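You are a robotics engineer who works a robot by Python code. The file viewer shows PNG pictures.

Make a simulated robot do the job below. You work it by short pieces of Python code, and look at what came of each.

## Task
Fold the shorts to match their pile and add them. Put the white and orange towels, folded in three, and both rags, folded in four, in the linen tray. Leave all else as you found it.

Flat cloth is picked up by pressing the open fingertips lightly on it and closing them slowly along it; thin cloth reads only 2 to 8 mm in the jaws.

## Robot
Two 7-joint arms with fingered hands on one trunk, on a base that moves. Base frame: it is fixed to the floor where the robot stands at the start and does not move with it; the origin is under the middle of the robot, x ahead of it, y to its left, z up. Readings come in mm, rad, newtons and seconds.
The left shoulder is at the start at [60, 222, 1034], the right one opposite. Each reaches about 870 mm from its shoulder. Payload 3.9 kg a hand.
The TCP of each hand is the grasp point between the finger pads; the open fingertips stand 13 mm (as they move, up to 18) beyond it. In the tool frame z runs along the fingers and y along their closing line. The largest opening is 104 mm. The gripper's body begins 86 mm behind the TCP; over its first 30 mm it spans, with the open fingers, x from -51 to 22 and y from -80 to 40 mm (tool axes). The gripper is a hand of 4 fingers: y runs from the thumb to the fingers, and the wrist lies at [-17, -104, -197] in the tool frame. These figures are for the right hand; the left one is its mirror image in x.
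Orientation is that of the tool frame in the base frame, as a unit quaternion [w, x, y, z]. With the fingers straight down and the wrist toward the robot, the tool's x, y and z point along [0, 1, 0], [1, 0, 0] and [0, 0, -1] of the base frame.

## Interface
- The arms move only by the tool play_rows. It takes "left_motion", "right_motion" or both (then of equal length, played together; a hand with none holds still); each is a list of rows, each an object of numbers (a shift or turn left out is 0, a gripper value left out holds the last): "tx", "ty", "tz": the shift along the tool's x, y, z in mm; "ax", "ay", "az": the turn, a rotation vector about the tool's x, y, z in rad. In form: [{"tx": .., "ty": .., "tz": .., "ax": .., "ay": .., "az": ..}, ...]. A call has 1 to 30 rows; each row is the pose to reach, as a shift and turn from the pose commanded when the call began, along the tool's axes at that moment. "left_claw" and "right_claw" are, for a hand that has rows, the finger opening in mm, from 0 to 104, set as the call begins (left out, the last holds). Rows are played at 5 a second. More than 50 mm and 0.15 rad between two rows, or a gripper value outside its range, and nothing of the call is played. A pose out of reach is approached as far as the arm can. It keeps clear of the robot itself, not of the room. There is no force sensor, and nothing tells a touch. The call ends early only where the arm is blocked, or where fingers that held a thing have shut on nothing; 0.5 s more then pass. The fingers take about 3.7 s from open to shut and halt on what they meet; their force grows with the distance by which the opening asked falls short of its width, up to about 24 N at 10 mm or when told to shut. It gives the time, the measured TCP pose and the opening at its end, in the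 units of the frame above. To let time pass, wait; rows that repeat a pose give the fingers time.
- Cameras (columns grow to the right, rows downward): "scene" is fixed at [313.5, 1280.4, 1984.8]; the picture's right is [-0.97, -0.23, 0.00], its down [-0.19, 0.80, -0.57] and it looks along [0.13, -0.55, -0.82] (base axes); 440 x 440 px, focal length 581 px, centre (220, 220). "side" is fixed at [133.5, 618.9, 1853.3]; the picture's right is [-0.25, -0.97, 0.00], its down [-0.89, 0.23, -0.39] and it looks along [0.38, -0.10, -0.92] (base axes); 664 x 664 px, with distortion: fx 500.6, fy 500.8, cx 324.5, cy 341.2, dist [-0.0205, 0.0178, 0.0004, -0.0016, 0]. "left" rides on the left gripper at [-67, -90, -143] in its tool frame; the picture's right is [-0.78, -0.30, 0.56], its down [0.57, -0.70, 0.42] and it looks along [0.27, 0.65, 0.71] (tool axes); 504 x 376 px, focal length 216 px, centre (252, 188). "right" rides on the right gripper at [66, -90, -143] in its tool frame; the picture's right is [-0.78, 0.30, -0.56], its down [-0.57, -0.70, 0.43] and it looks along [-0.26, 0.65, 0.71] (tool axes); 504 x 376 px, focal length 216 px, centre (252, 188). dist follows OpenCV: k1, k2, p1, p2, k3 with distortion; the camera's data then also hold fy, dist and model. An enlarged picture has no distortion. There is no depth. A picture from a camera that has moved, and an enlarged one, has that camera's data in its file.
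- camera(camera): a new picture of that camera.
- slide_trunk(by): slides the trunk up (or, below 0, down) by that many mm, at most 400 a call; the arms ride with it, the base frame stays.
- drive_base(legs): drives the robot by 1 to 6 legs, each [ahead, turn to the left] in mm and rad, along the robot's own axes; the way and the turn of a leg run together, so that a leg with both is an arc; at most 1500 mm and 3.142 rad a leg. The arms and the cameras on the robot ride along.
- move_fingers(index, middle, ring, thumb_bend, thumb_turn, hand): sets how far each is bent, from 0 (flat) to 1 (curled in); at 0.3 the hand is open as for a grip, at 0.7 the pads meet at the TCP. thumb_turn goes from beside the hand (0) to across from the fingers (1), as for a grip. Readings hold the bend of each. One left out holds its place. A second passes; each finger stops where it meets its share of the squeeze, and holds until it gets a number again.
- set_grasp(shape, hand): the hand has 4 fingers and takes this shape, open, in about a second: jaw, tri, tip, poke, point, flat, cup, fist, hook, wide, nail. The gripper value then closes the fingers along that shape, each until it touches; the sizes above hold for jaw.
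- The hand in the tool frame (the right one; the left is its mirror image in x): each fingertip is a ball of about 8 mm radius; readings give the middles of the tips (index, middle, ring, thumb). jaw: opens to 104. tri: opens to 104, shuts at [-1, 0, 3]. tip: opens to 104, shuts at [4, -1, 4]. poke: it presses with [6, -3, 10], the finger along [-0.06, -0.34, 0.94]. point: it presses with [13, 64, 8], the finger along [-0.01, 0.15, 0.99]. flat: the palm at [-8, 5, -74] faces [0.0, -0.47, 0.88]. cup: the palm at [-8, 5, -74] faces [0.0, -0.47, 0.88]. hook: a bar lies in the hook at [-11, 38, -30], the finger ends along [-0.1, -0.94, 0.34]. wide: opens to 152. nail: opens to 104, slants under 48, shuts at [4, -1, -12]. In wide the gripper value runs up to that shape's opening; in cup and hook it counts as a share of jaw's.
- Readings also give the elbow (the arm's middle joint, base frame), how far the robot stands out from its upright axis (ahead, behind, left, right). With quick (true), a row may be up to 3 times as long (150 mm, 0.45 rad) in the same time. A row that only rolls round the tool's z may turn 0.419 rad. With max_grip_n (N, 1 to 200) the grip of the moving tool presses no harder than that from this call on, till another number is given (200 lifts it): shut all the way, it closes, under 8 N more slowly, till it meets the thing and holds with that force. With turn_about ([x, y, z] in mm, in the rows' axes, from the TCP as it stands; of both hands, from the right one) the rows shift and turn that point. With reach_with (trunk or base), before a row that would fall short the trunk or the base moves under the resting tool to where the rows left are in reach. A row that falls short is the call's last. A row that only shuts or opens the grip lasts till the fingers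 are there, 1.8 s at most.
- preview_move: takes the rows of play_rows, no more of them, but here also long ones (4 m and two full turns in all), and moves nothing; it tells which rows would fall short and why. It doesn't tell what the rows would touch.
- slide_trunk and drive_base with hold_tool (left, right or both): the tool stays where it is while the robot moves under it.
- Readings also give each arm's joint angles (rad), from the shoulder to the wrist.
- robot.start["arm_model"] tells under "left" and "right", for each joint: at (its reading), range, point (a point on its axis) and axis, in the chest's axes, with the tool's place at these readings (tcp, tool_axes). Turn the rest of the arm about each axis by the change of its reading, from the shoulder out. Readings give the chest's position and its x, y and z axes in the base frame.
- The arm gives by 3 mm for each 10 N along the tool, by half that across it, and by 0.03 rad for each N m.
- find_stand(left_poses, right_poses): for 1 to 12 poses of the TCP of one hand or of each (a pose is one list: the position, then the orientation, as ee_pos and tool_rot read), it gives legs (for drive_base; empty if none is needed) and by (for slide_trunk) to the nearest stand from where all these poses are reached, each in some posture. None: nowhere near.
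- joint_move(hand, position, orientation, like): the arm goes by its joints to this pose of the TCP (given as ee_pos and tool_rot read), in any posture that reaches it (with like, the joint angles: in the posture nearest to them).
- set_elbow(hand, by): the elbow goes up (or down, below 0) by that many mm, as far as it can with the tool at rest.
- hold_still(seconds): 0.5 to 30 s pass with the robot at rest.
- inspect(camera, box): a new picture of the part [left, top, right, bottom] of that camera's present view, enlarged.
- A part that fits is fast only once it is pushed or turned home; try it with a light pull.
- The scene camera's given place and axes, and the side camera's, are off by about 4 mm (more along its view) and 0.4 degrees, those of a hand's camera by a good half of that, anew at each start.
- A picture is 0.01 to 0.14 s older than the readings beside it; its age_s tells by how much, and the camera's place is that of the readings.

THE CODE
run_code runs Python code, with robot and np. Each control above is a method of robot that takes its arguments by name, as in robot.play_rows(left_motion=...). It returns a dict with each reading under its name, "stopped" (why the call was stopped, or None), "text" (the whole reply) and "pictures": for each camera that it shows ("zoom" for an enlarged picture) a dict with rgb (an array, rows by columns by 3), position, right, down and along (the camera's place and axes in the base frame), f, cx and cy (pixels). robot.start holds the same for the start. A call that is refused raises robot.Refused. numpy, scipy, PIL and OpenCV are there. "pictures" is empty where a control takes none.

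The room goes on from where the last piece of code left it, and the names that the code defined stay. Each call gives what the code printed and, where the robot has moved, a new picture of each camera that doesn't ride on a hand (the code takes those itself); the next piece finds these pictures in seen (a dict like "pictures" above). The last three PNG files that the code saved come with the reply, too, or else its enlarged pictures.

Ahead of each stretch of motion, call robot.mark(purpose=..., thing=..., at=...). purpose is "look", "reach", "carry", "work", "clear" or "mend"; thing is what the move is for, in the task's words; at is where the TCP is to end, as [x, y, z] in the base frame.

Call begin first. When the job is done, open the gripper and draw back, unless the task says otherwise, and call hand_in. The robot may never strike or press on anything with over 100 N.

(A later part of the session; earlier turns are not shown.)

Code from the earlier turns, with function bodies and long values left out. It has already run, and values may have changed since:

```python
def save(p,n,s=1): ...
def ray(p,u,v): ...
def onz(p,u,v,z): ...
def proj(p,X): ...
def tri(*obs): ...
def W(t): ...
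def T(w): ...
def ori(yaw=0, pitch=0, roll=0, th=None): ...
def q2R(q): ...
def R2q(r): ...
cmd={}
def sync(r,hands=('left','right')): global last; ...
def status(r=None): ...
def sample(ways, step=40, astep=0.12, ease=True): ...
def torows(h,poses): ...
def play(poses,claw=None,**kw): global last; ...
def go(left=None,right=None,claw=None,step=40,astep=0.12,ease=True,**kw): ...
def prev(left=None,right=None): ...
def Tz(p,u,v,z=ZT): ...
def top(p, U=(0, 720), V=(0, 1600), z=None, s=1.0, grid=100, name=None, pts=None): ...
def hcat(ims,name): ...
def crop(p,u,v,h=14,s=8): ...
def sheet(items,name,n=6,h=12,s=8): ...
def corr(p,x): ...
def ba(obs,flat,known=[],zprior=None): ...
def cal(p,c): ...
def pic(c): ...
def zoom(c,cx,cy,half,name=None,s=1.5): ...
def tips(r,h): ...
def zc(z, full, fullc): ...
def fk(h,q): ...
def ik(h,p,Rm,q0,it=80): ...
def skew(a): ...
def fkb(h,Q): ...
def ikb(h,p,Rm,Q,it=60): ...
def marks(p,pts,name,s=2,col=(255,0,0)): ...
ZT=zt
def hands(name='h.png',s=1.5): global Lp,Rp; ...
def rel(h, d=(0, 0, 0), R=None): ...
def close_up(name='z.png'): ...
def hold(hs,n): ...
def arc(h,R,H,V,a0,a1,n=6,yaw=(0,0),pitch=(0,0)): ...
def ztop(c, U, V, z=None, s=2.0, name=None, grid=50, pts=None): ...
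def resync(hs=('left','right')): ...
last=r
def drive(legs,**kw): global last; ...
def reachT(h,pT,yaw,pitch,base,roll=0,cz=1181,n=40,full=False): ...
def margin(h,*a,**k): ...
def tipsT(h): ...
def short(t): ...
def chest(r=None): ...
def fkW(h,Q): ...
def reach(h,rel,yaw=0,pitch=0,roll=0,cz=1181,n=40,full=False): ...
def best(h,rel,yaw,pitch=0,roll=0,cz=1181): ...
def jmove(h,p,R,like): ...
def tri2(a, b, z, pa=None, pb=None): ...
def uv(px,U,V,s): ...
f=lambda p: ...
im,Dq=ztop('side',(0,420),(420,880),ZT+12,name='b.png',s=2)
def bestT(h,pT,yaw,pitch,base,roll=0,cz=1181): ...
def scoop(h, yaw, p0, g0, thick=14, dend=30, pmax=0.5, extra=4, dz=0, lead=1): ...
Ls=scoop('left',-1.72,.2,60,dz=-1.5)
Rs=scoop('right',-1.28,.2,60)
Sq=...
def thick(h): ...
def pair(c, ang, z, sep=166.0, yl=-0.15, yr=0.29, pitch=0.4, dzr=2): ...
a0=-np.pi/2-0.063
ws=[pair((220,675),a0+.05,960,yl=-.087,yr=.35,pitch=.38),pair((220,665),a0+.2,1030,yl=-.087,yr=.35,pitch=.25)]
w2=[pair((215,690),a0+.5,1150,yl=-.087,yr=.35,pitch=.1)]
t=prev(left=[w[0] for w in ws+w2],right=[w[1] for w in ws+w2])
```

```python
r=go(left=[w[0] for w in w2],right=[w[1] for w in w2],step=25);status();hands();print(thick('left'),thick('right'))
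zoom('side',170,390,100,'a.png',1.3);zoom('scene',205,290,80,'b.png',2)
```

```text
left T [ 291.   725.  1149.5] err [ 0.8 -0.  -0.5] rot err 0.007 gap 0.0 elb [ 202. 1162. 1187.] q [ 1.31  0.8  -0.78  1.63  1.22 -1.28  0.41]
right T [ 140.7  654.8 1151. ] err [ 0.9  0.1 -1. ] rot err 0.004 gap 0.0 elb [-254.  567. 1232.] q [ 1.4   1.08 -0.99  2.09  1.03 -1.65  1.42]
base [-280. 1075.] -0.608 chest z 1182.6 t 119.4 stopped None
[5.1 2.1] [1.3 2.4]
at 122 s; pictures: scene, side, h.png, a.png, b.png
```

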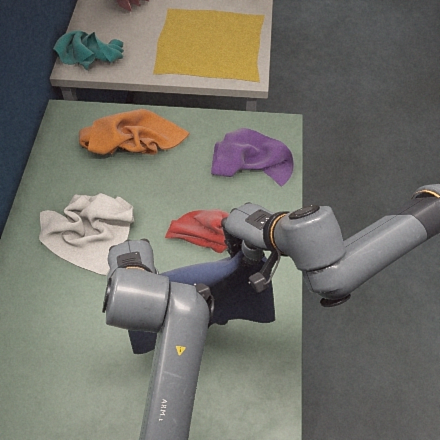

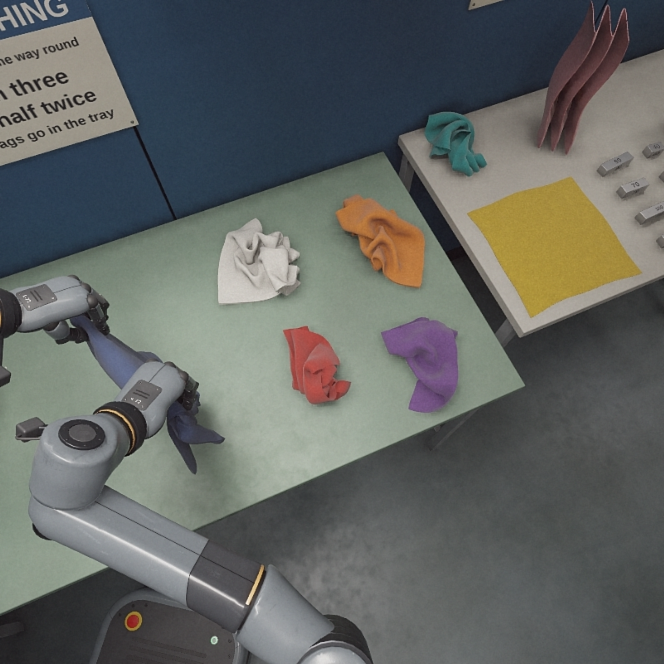

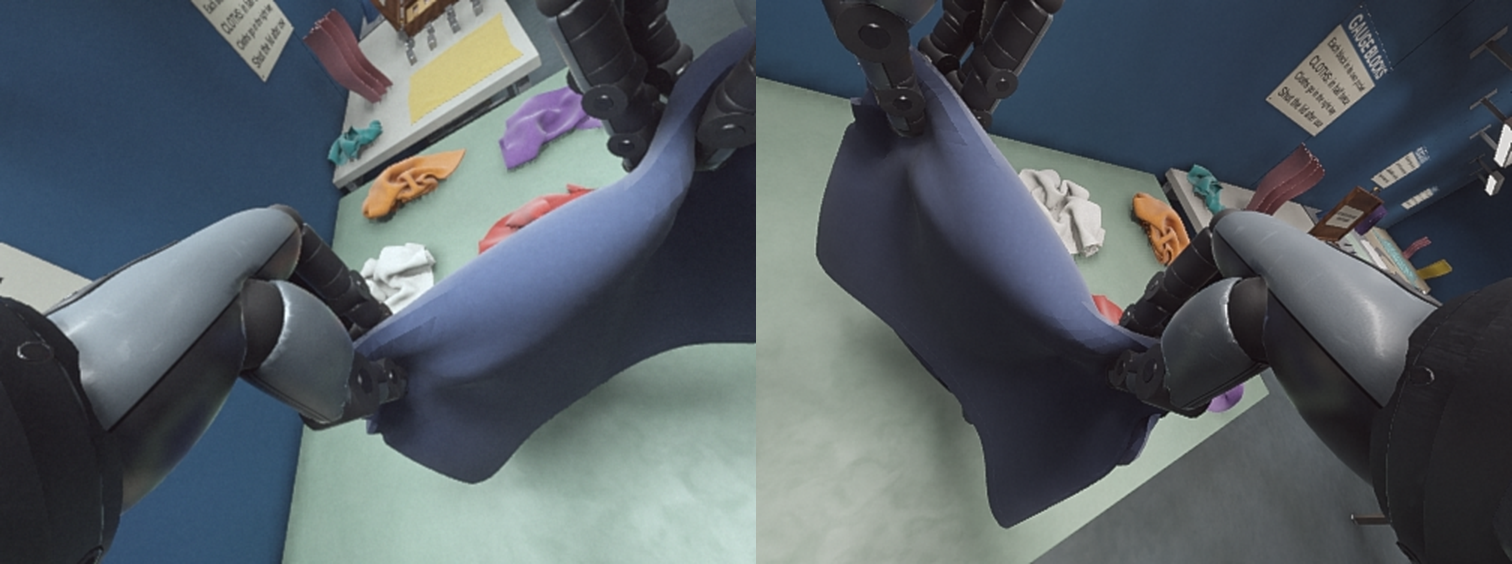

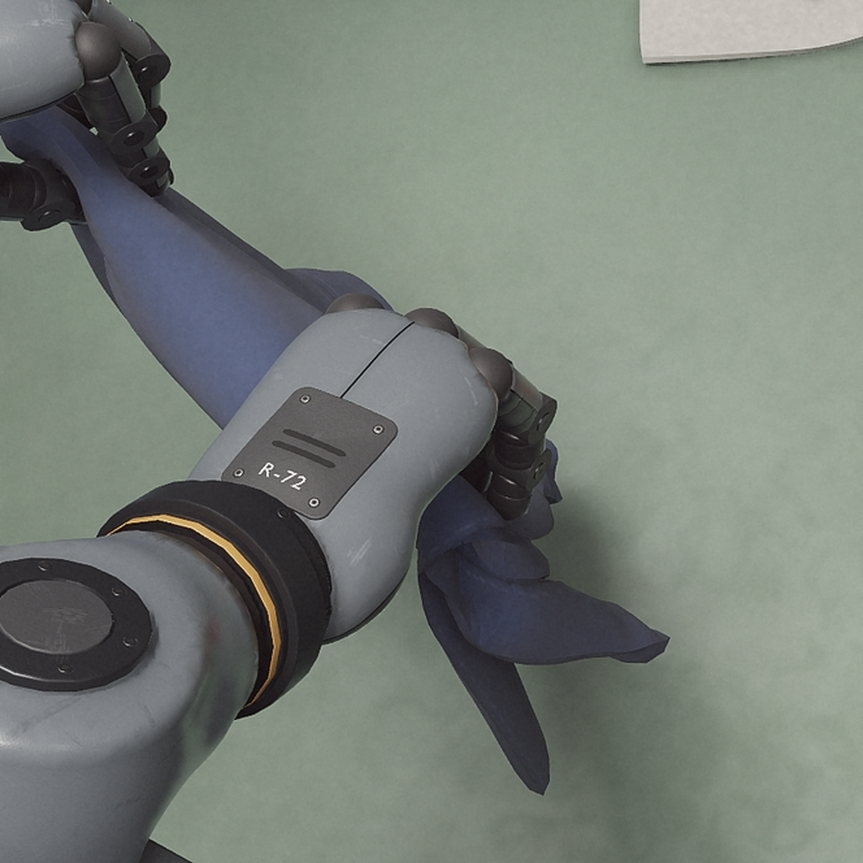

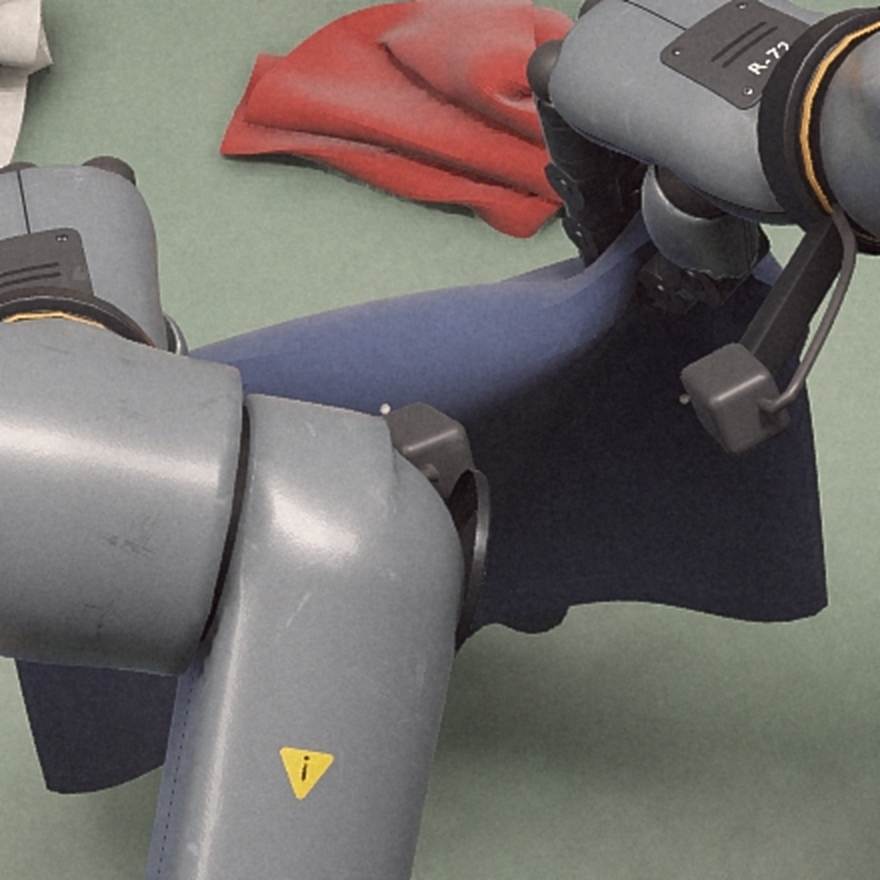

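```python
r=drive([[-115,1.06]]);status();print(thick('left'),thick('right'));hands()
```

```text
left T [ 196.4 1409.4 1148.8] err [ 2.2  0.  -1.2] rot err 0.007 gap 0.0 elb [-228. 1549. 1187.] q [ 1.31  0.8  -0.79  1.63  1.21 -1.28  0.42]
right T [ 183.  1244.1 1151. ] err [ 1.4  0.1 -1. ] rot err 0.009 gap 0.0 elb [  64.  859. 1232.] q [ 1.4   1.08 -0.99  2.09  1.04 -1.65  1.41]
base [-391. 1085.] 0.45 chest z 1182.5 t 124.9 stopped None
[6.4 2.4] [1.  1.8]
at 126 s; pictures: scene, side, h.png
```

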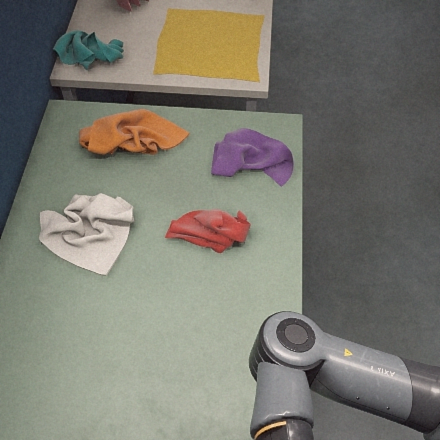

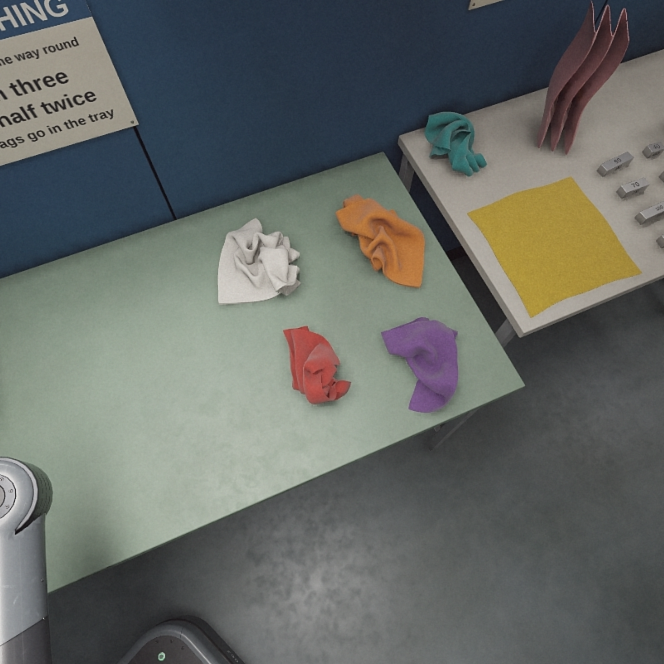

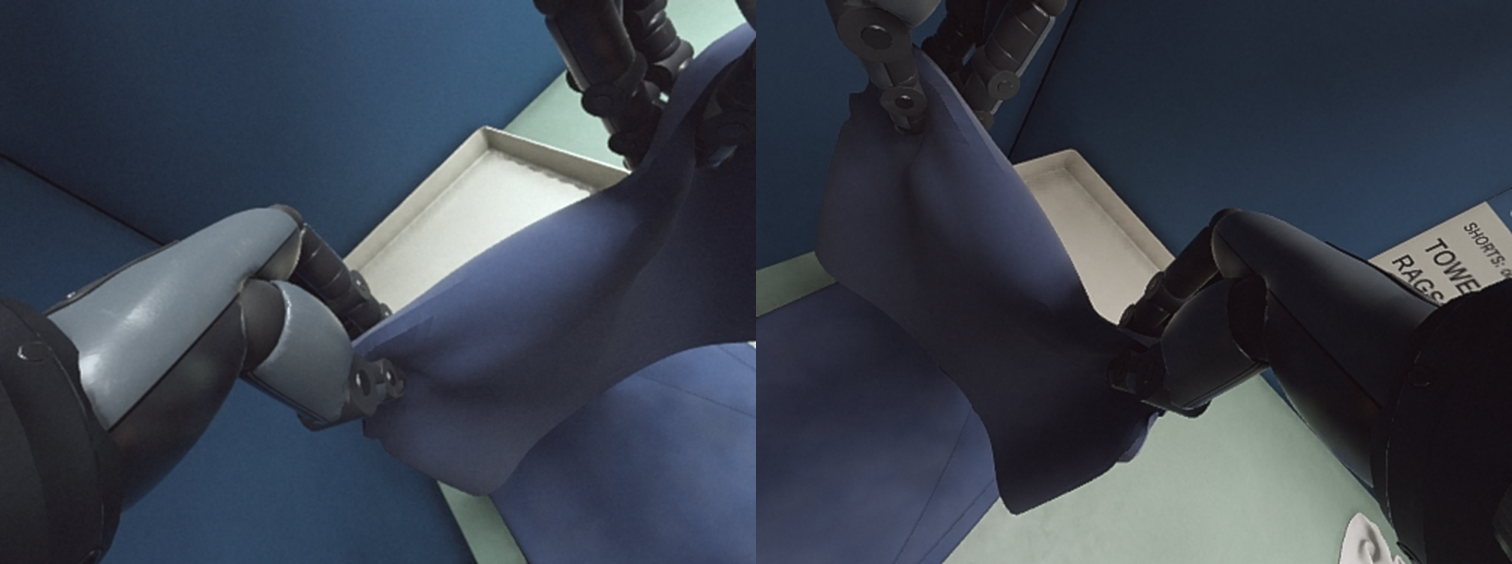

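```python
resync()
k=dict(yl=-.087,yr=.35)
ws=[pair((285,1356),-.04,1120,pitch=.12,**k),pair((285,1356),-.04,1075,pitch=.15,**k),pair((250,1356),-.04,1045,pitch=.2,**k),pair((165,1356),-.04,972,pitch=.3,**k)]
w2=[pair((90,1356),-.04,908,pitch=.4,**k),pair((46,1356),-.04,877,pitch=.45,**k)]
t=prev(left=[w[0] for w in ws+w2],right=[w[1] for w in ws+w2]);print(short(t))
if t.startswith('every'):
    r=go(left=[w[0] for w in ws],right=[w[1] for w in ws],step=25);status();hands('h0.png')
    r=go(left=[w[0] for w in w2],right=[w[1] for w in w2],step=22);status();hands();print(thick('left'),thick('right'))
```

```text
every row is in reach
left T [ 167.7 1438.7  972. ] err [-0.5 -0.3  0. ] rot err 0.006 gap 0.0 elb [-321. 1574. 1079.] q [ 0.8   0.91 -0.85  1.88  0.74 -0.82  0.57]
right T [ 161.2 1272.8  973.8] err [-0.5 -0.3 -0.2] rot err 0.003 gap 0.0 elb [  59.  863. 1134.] q [ 1.09  0.95 -1.31  2.16  0.32 -1.5   1.68]
base [-391. 1085.] 0.45 chest z 1182.3 t 131.3 stopped None
left T [  49.1 1438.7  878.2] err [-0.2 -0.2  1.2] rot err 0.006 gap 0.0 elb [-468. 1555. 1021.] q [ 0.18  1.01 -0.7   2.13  0.24 -0.5   0.7 ]
right T [  43.1 1272.3  879.6] err [ 0.5 -0.7  0.6] rot err 0.006 gap 0.0 elb [  38.  899. 1058.] q [ 0.94  0.71 -1.66  2.17 -0.18 -1.76  1.94]
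base [-391. 1085.] 0.45 chest z 1182.4 t 133.5 stopped None
[6.4 3.9] [2.  1.4]
at 133 s; pictures: scene, side, h0.png, h.png
```

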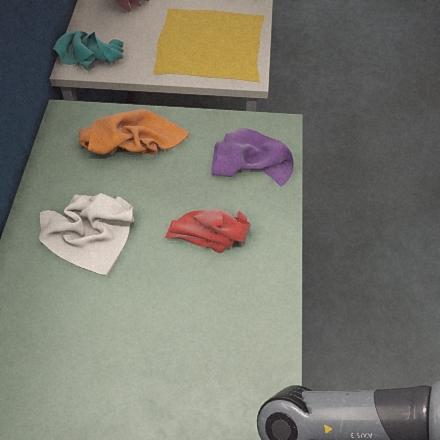

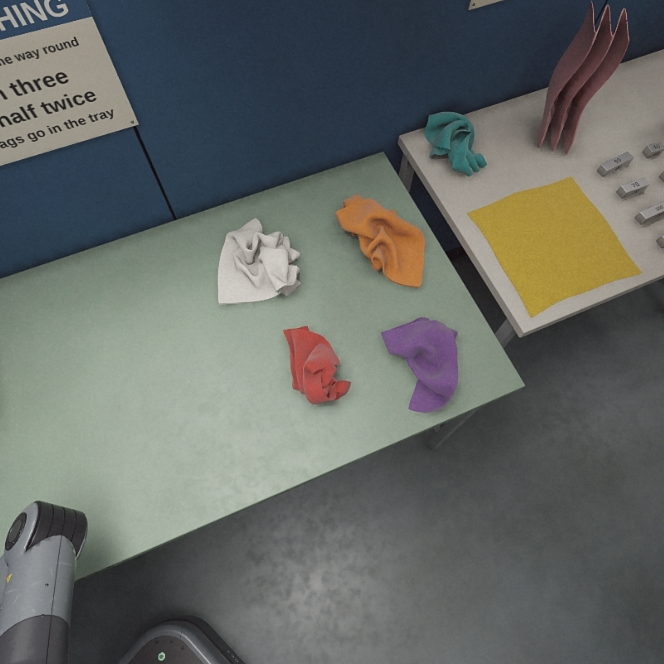

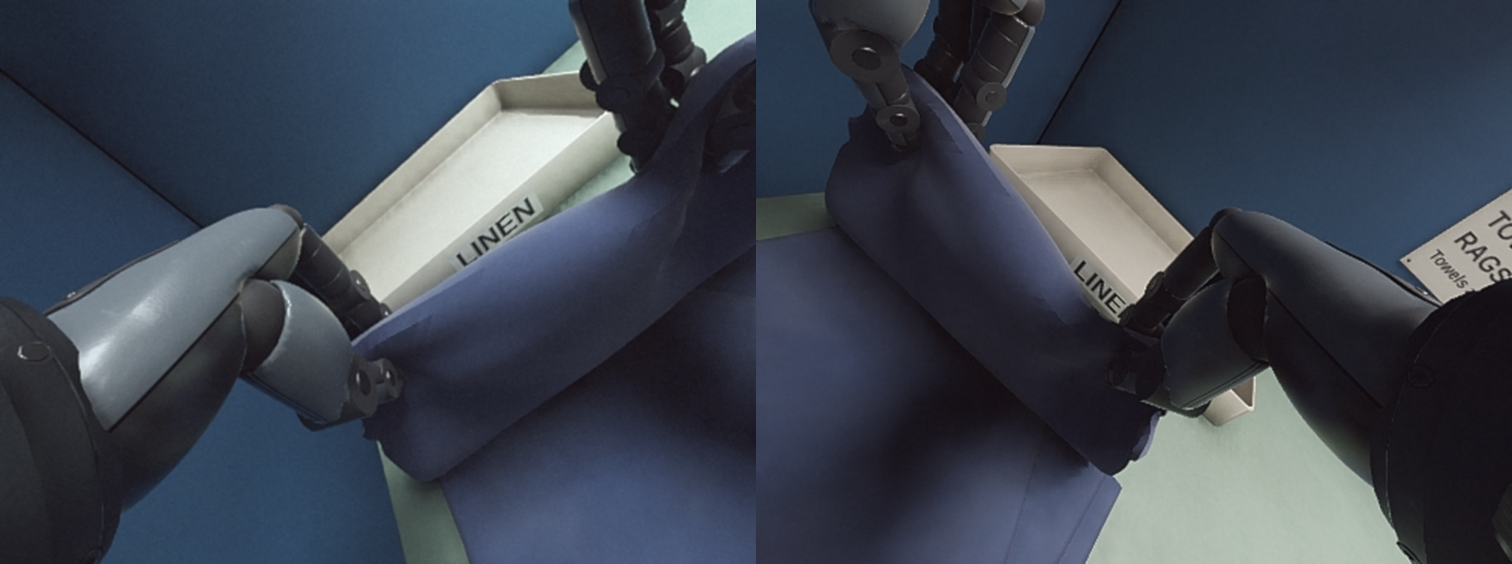

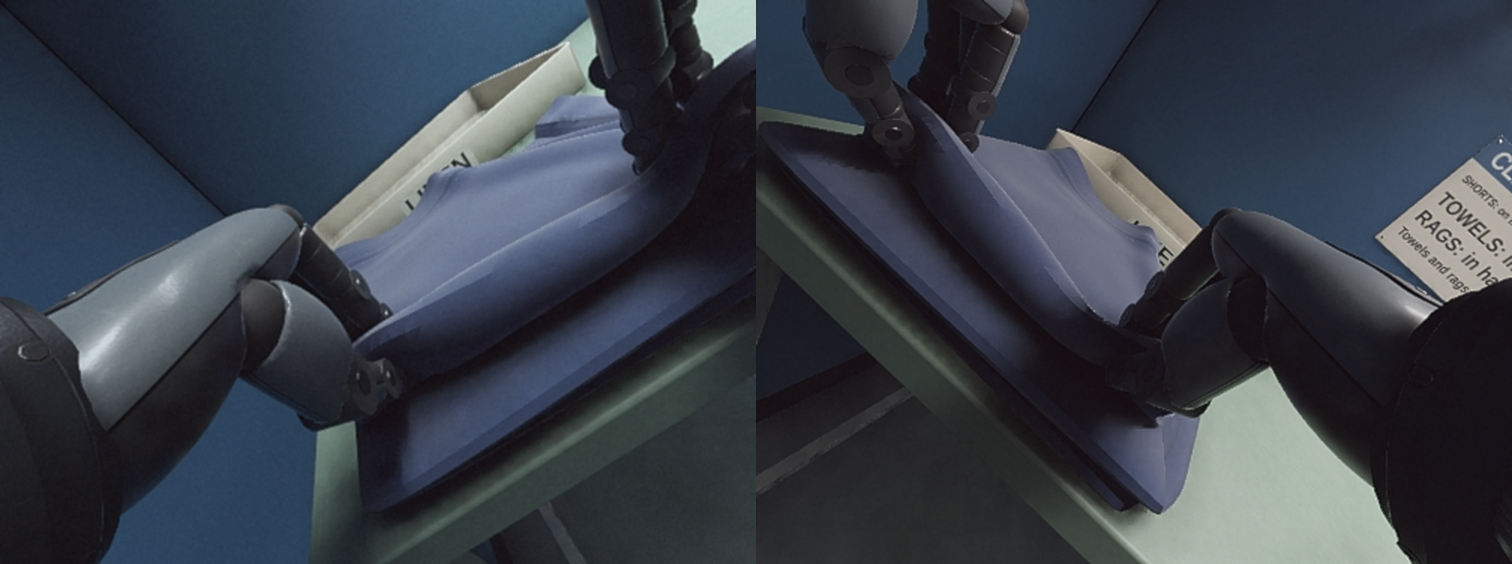

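```python
def unscoop(h,yaw,p0,d0=24,d1=76,hgt=11):
    F=cmd[h][0]+cmd[h][1].apply([0,d0/2,4]);out=[]
    for i in range(1,int((d1-d0)/5.6)+2):
        d=min(d1,d0+5.6*(i+1));p=min(p0,np.arcsin(hgt/d));R=ori(yaw,p);out.append((F+[0,0,.4*i]-R.apply([0,d/2,4]),R))
    return out
robot.mark(purpose='clear',thing='shorts',at=W([60,1200,1060]).tolist())
Ls=unscoop('left',-.127,.45);Rs=unscoop('right',.31,.45)
print(short(prev(left=Ls,right=Rs)))
r=play({'left':Ls,'right':Rs},claw=dict(left=60,right=60))
Lw=[rel('left',(-5,0,50)),(W([60,1400,1060]),ori(-.05,0))];Rw=[rel('right',(-5,0,50)),(W([90,1160,1060]),ori(.55,0))]
t=prev(left=Lw,right=Rw);print(short(t))
if t.startswith('every'):r=go(left=Lw,right=Rw,step=35)
status();hands()
hcat([top(Lp,(-50,400),(1100,1560),862,1.7,50),top(Rp,(-50,400),(1100,1560),862,1.7,50)],'t.png')
```

```text
every row is in reach
every row is in reach
left T [  58.9 1399.  1060.4] err [-0.9 -1.2  0.4] rot err 0.007 gap 60.7 elb [-330. 1597. 1148.] q [ 0.97  1.09 -0.74  2.22  1.11 -1.35  0.76]
right T [  89.3 1159.2 1060.1] err [-0.6 -0.9  0.1] rot err 0.003 gap 59.3 elb [  -2.  832. 1020.] q [ 0.55  0.76 -0.38  2.5   0.69 -1.94  0.94]
base [-391. 1085.] 0.45 chest z 1183.0 t 137.8 stopped None
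at 138 s; pictures: scene, side, h.png, t.png
```

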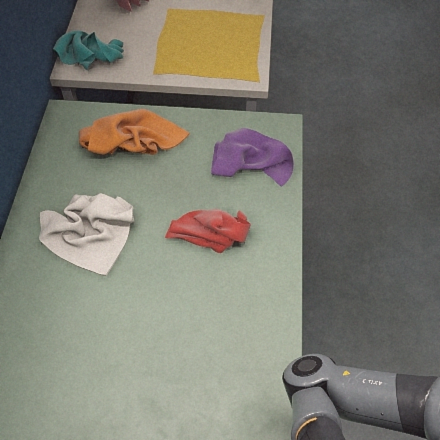

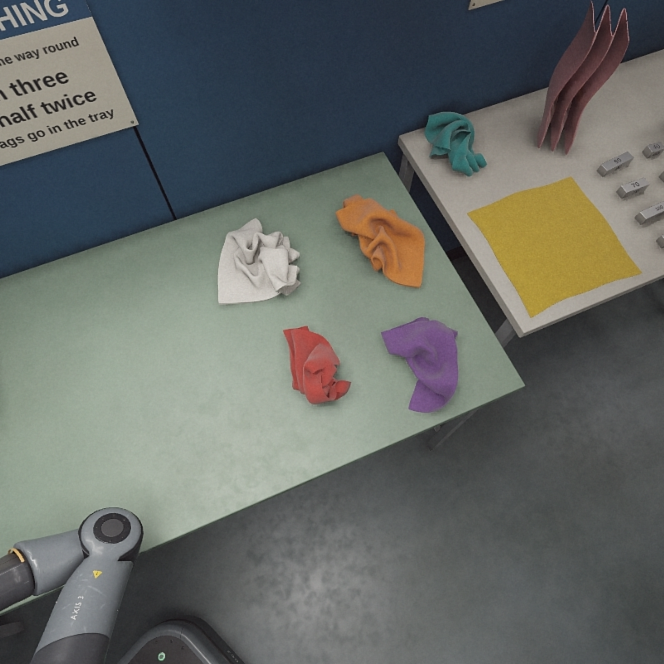

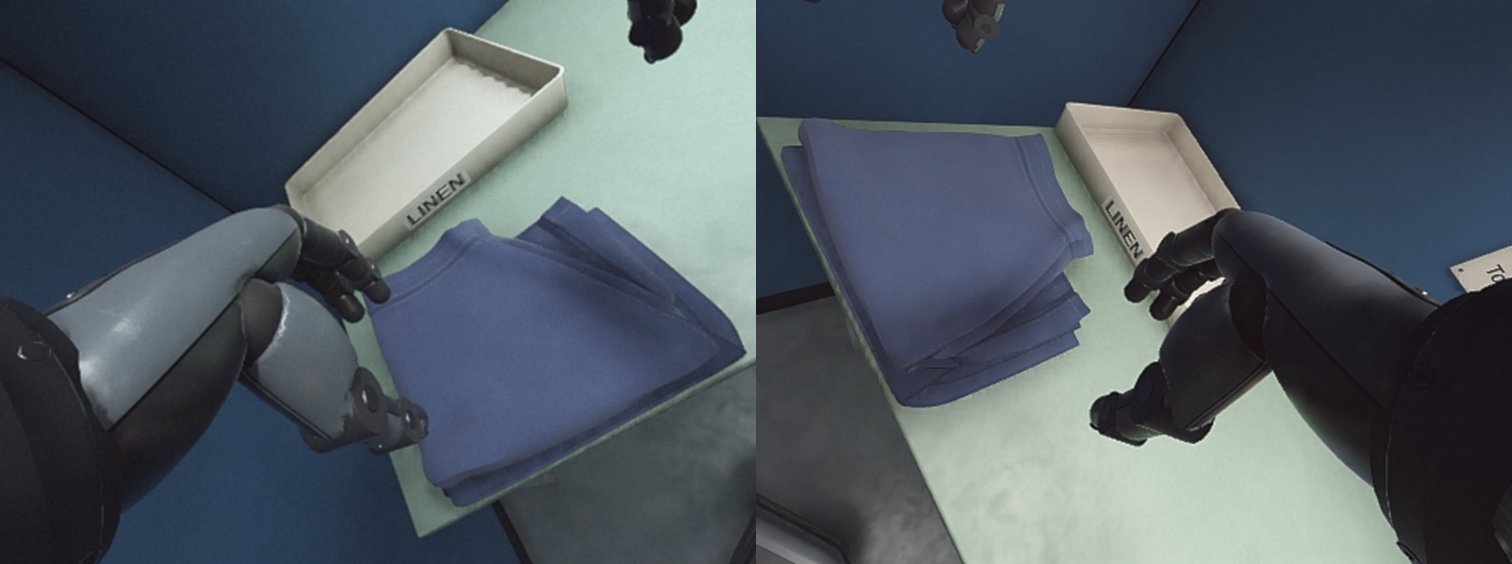

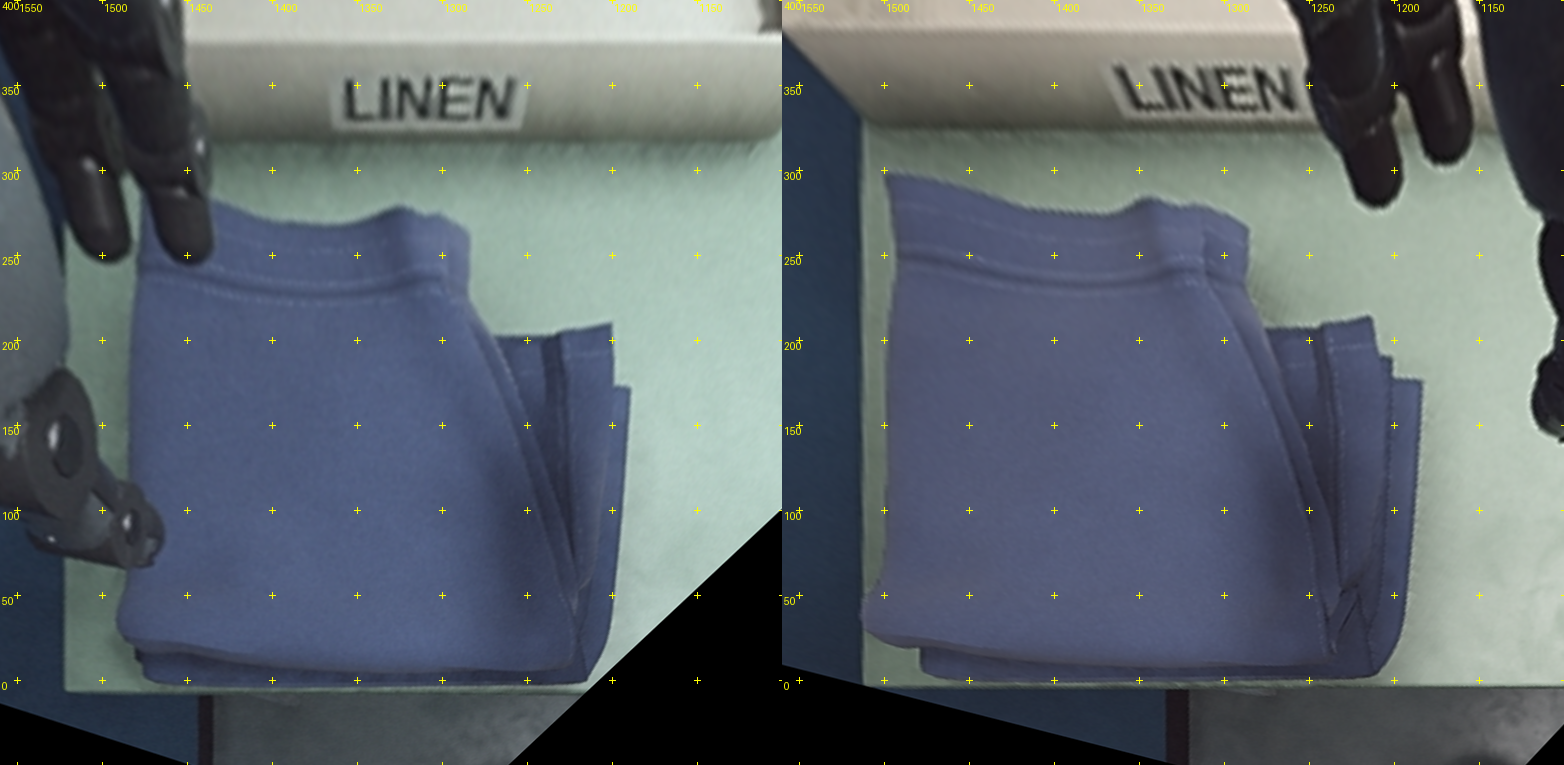

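```python
zoom('right',125,190,100,'a.png',2);zoom('left',380,225,115,'b.png',2)
for nm,a,b in[('rim FR',(447,28),None),('rim NR',(563,68),None)]:
    print(nm,Tz(Lp,a[0]/1.5,a[1]/1.5,879))
print('NL',Tz(Rp,(1067-756)/1.5,102/1.5,879),'FL',Tz(Rp,(1180-756)/1.5,114/1.5,879),Tz(Lp,286/1.5,184/1.5,879))
hcat([top(Lp,(300,760),(1020,1600),879,1.2,50),top(Rp,(300,760),(1020,1600),879,1.2,50)],'t.png')
```

```text
rim FR [ 694. 1072.  879.]
rim NR [ 364. 1074.  879.]
NL [ 372. 1553.  879.] FL [ 714. 1553.  879.] [ 689. 1535.  879.]
at 138 s; pictures: a.png, b.png, t.png
```

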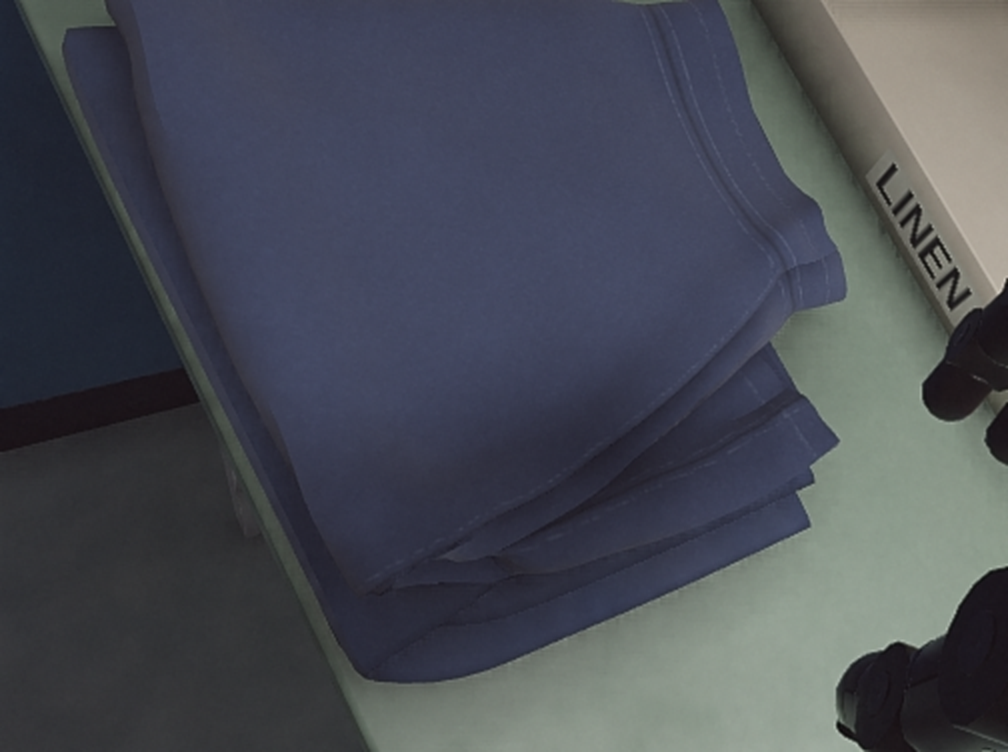

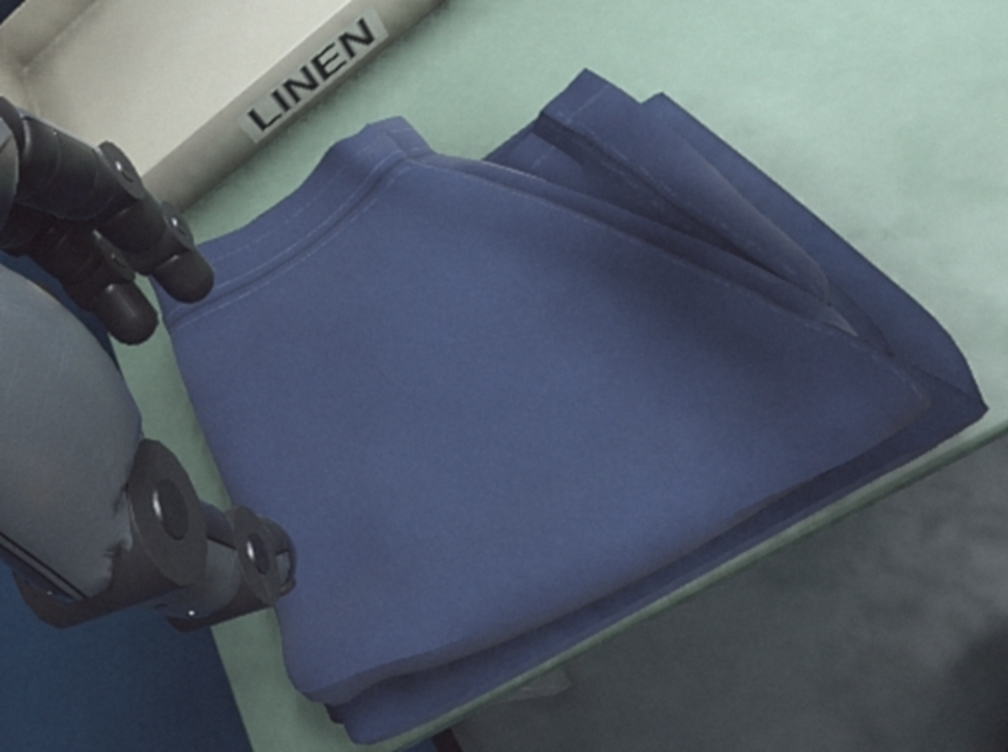

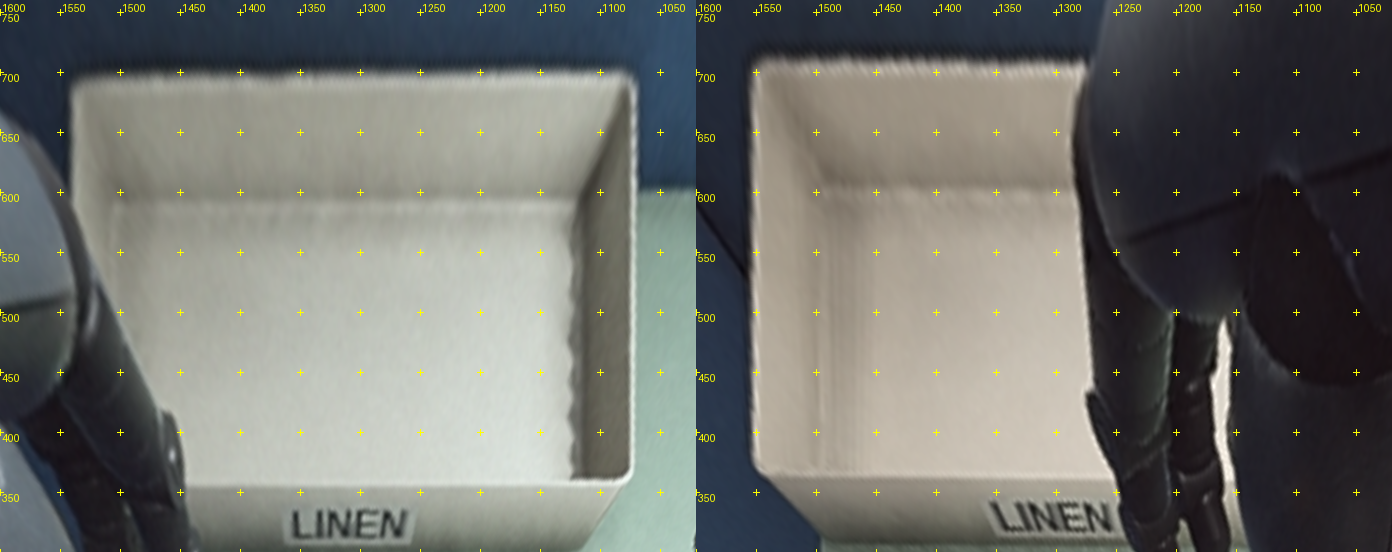

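```python
def look2(U,V,name,s=3.,z=None,grid=50):
    global Sq,Dq,VW
    z=ZT+12 if z is None else z
    a,Sq=ztop('scene',U,V,z,s,None,grid);b,Dq=ztop('side',U,V,z,s,None,grid)
    VW=(U,V,s,z,a.width,Sq,Dq);hcat([a,b],name);return VW
def t2(a,b,vw=None):
    # a, b: pixels in the left (scene) and right (side) half of a look2 picture
    U,V,s,z,w,pa,pb=vw or VW
    return tri2(uv(a,U,V,s),uv((b[0]-w,b[1]),U,V,s),z,pa,pb)
vwW=look2((380,660),(300,560),'a.png')
vwO=look2((280,630),(0,230),'b.png')
vwR=look2((80,350),(300,500),'c.png',3.5)
```

```text
at 138 s; pictures: a.png, b.png, c.png
```

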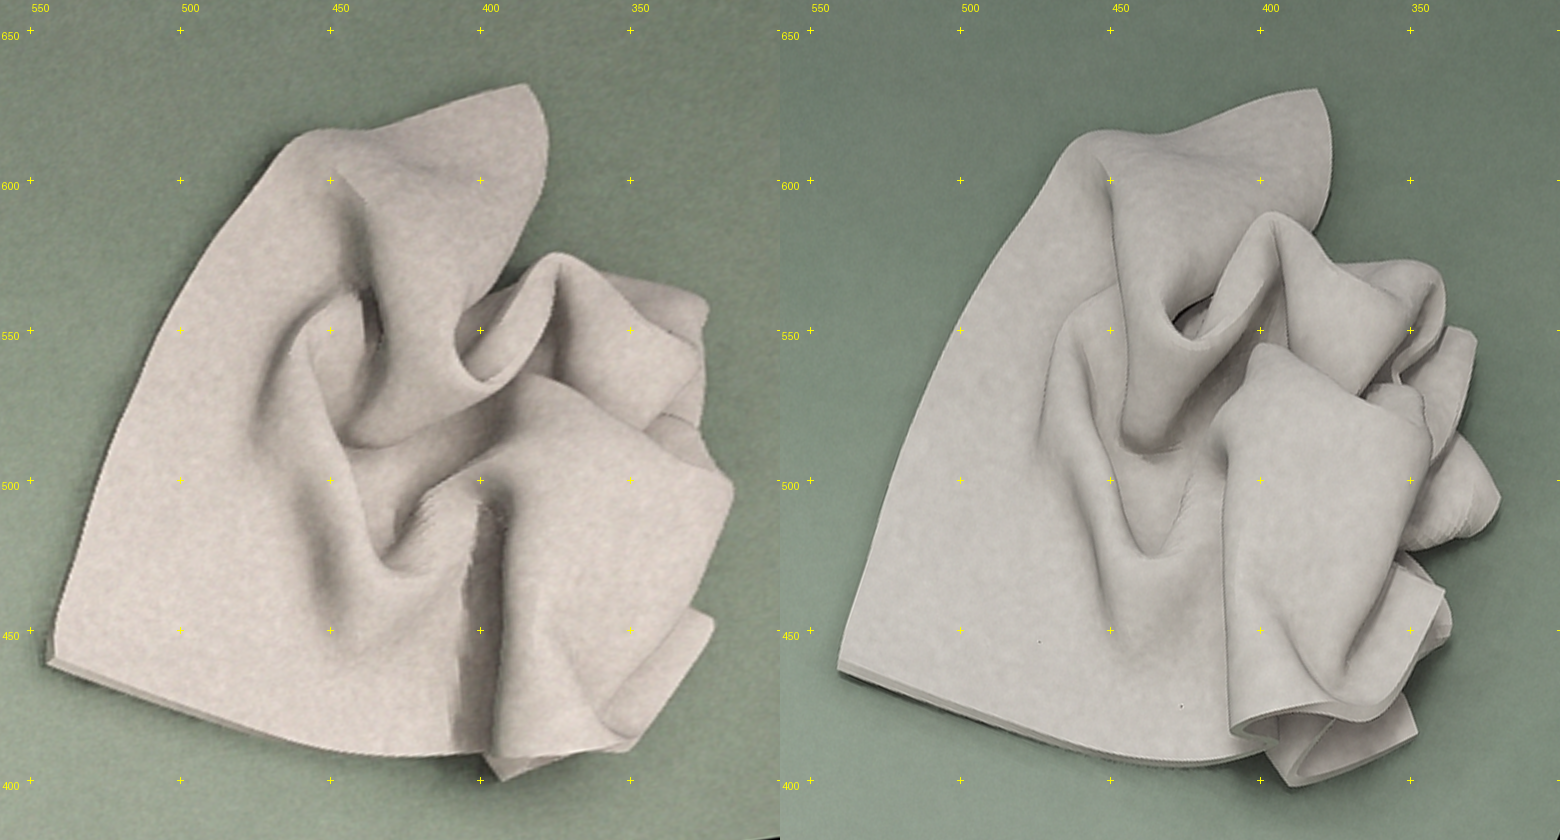

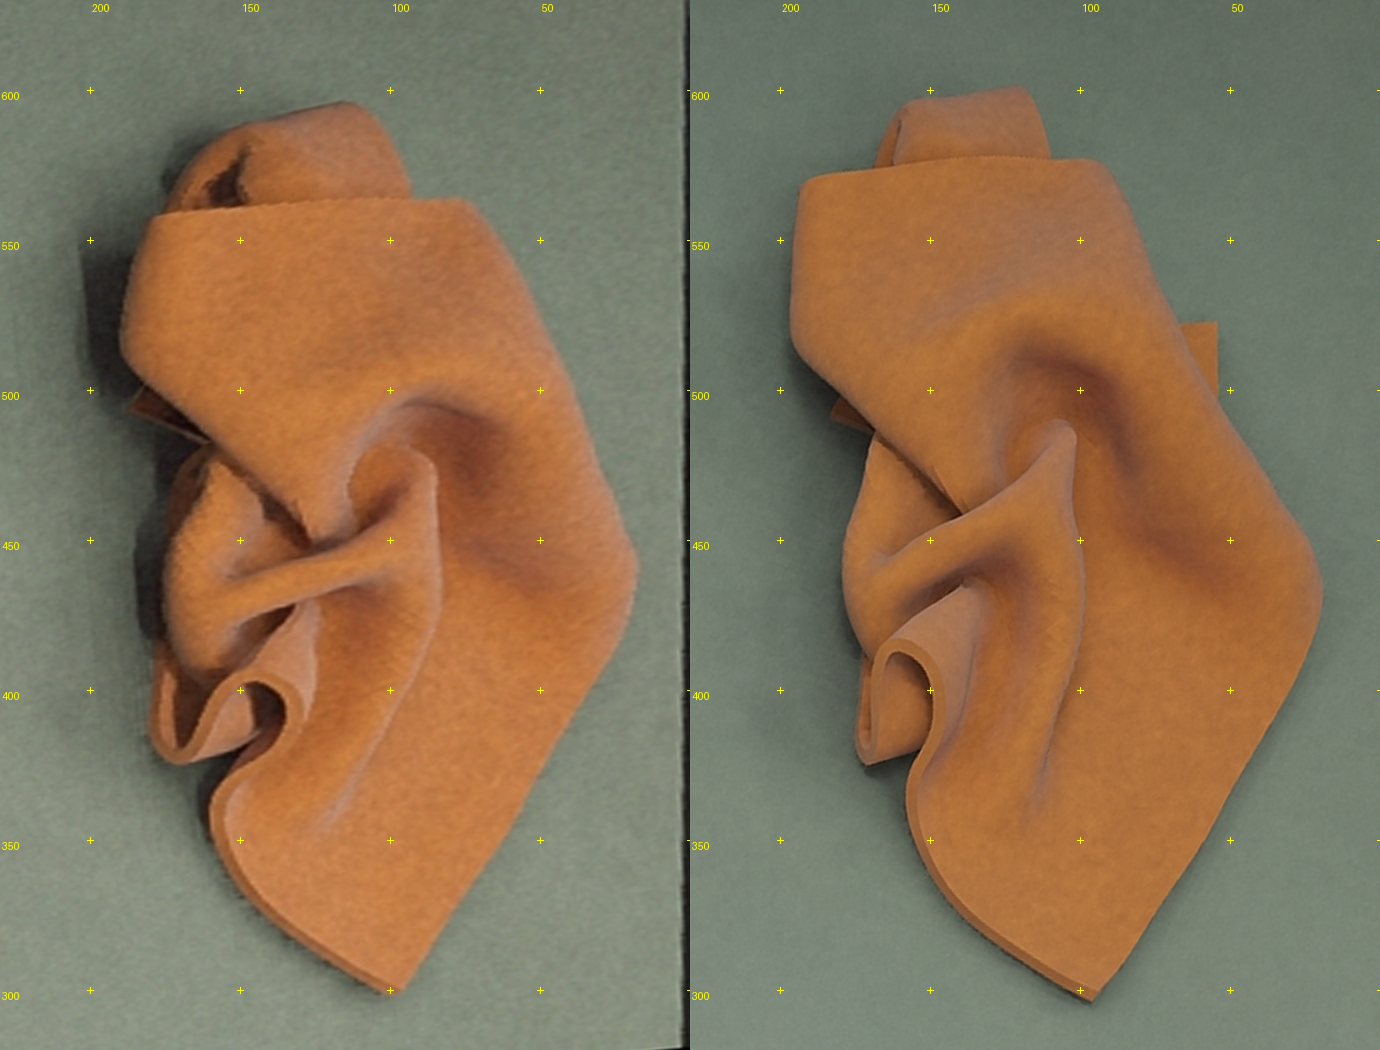

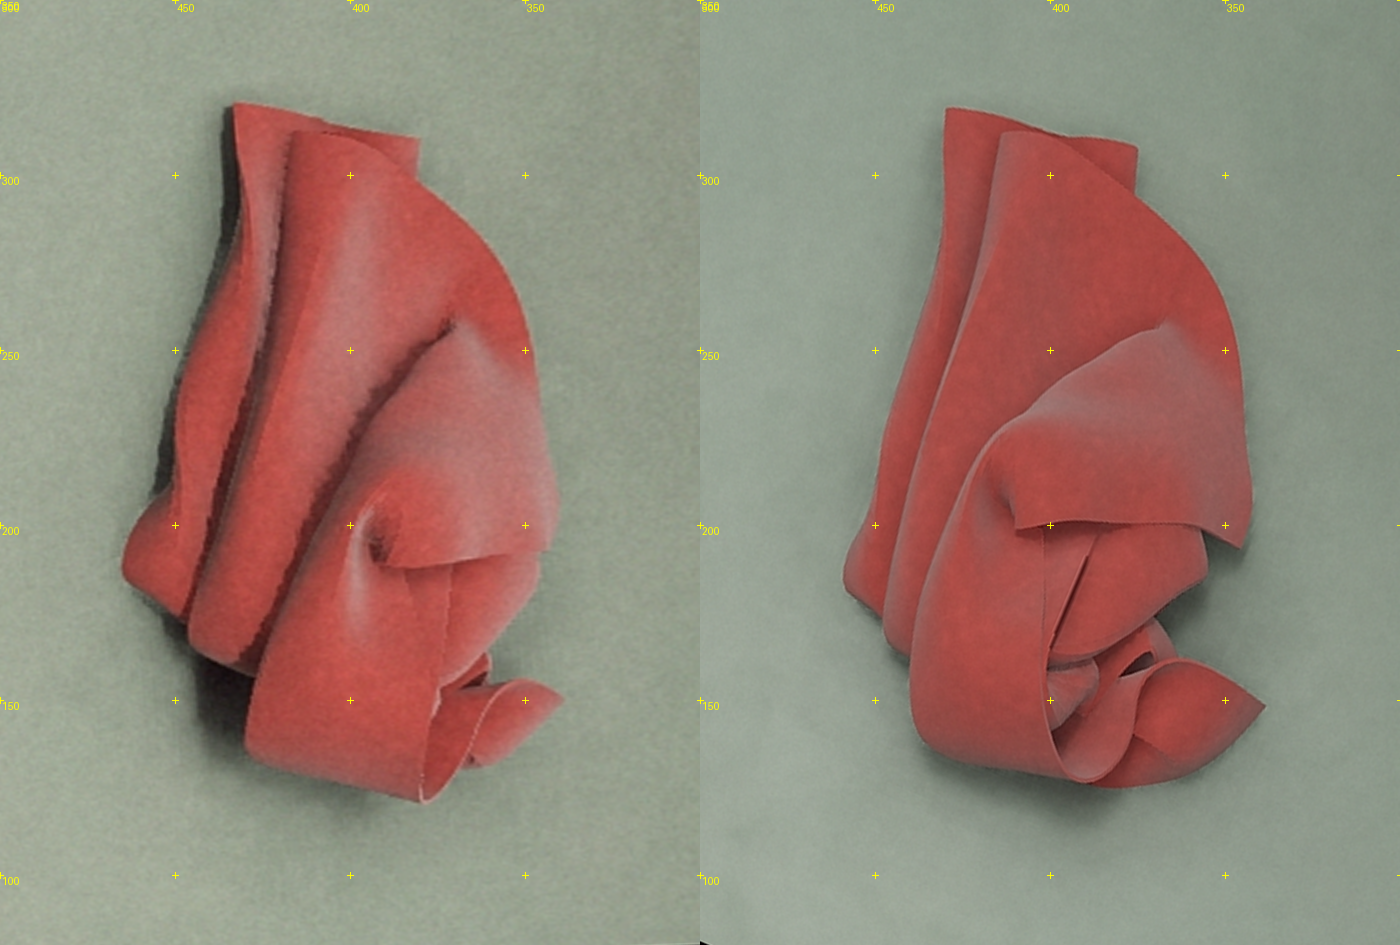

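```python
vwP=look2((0,260),(40,270),'a.png',3.2)
```

```text
at 138 s; pictures: a.png
```

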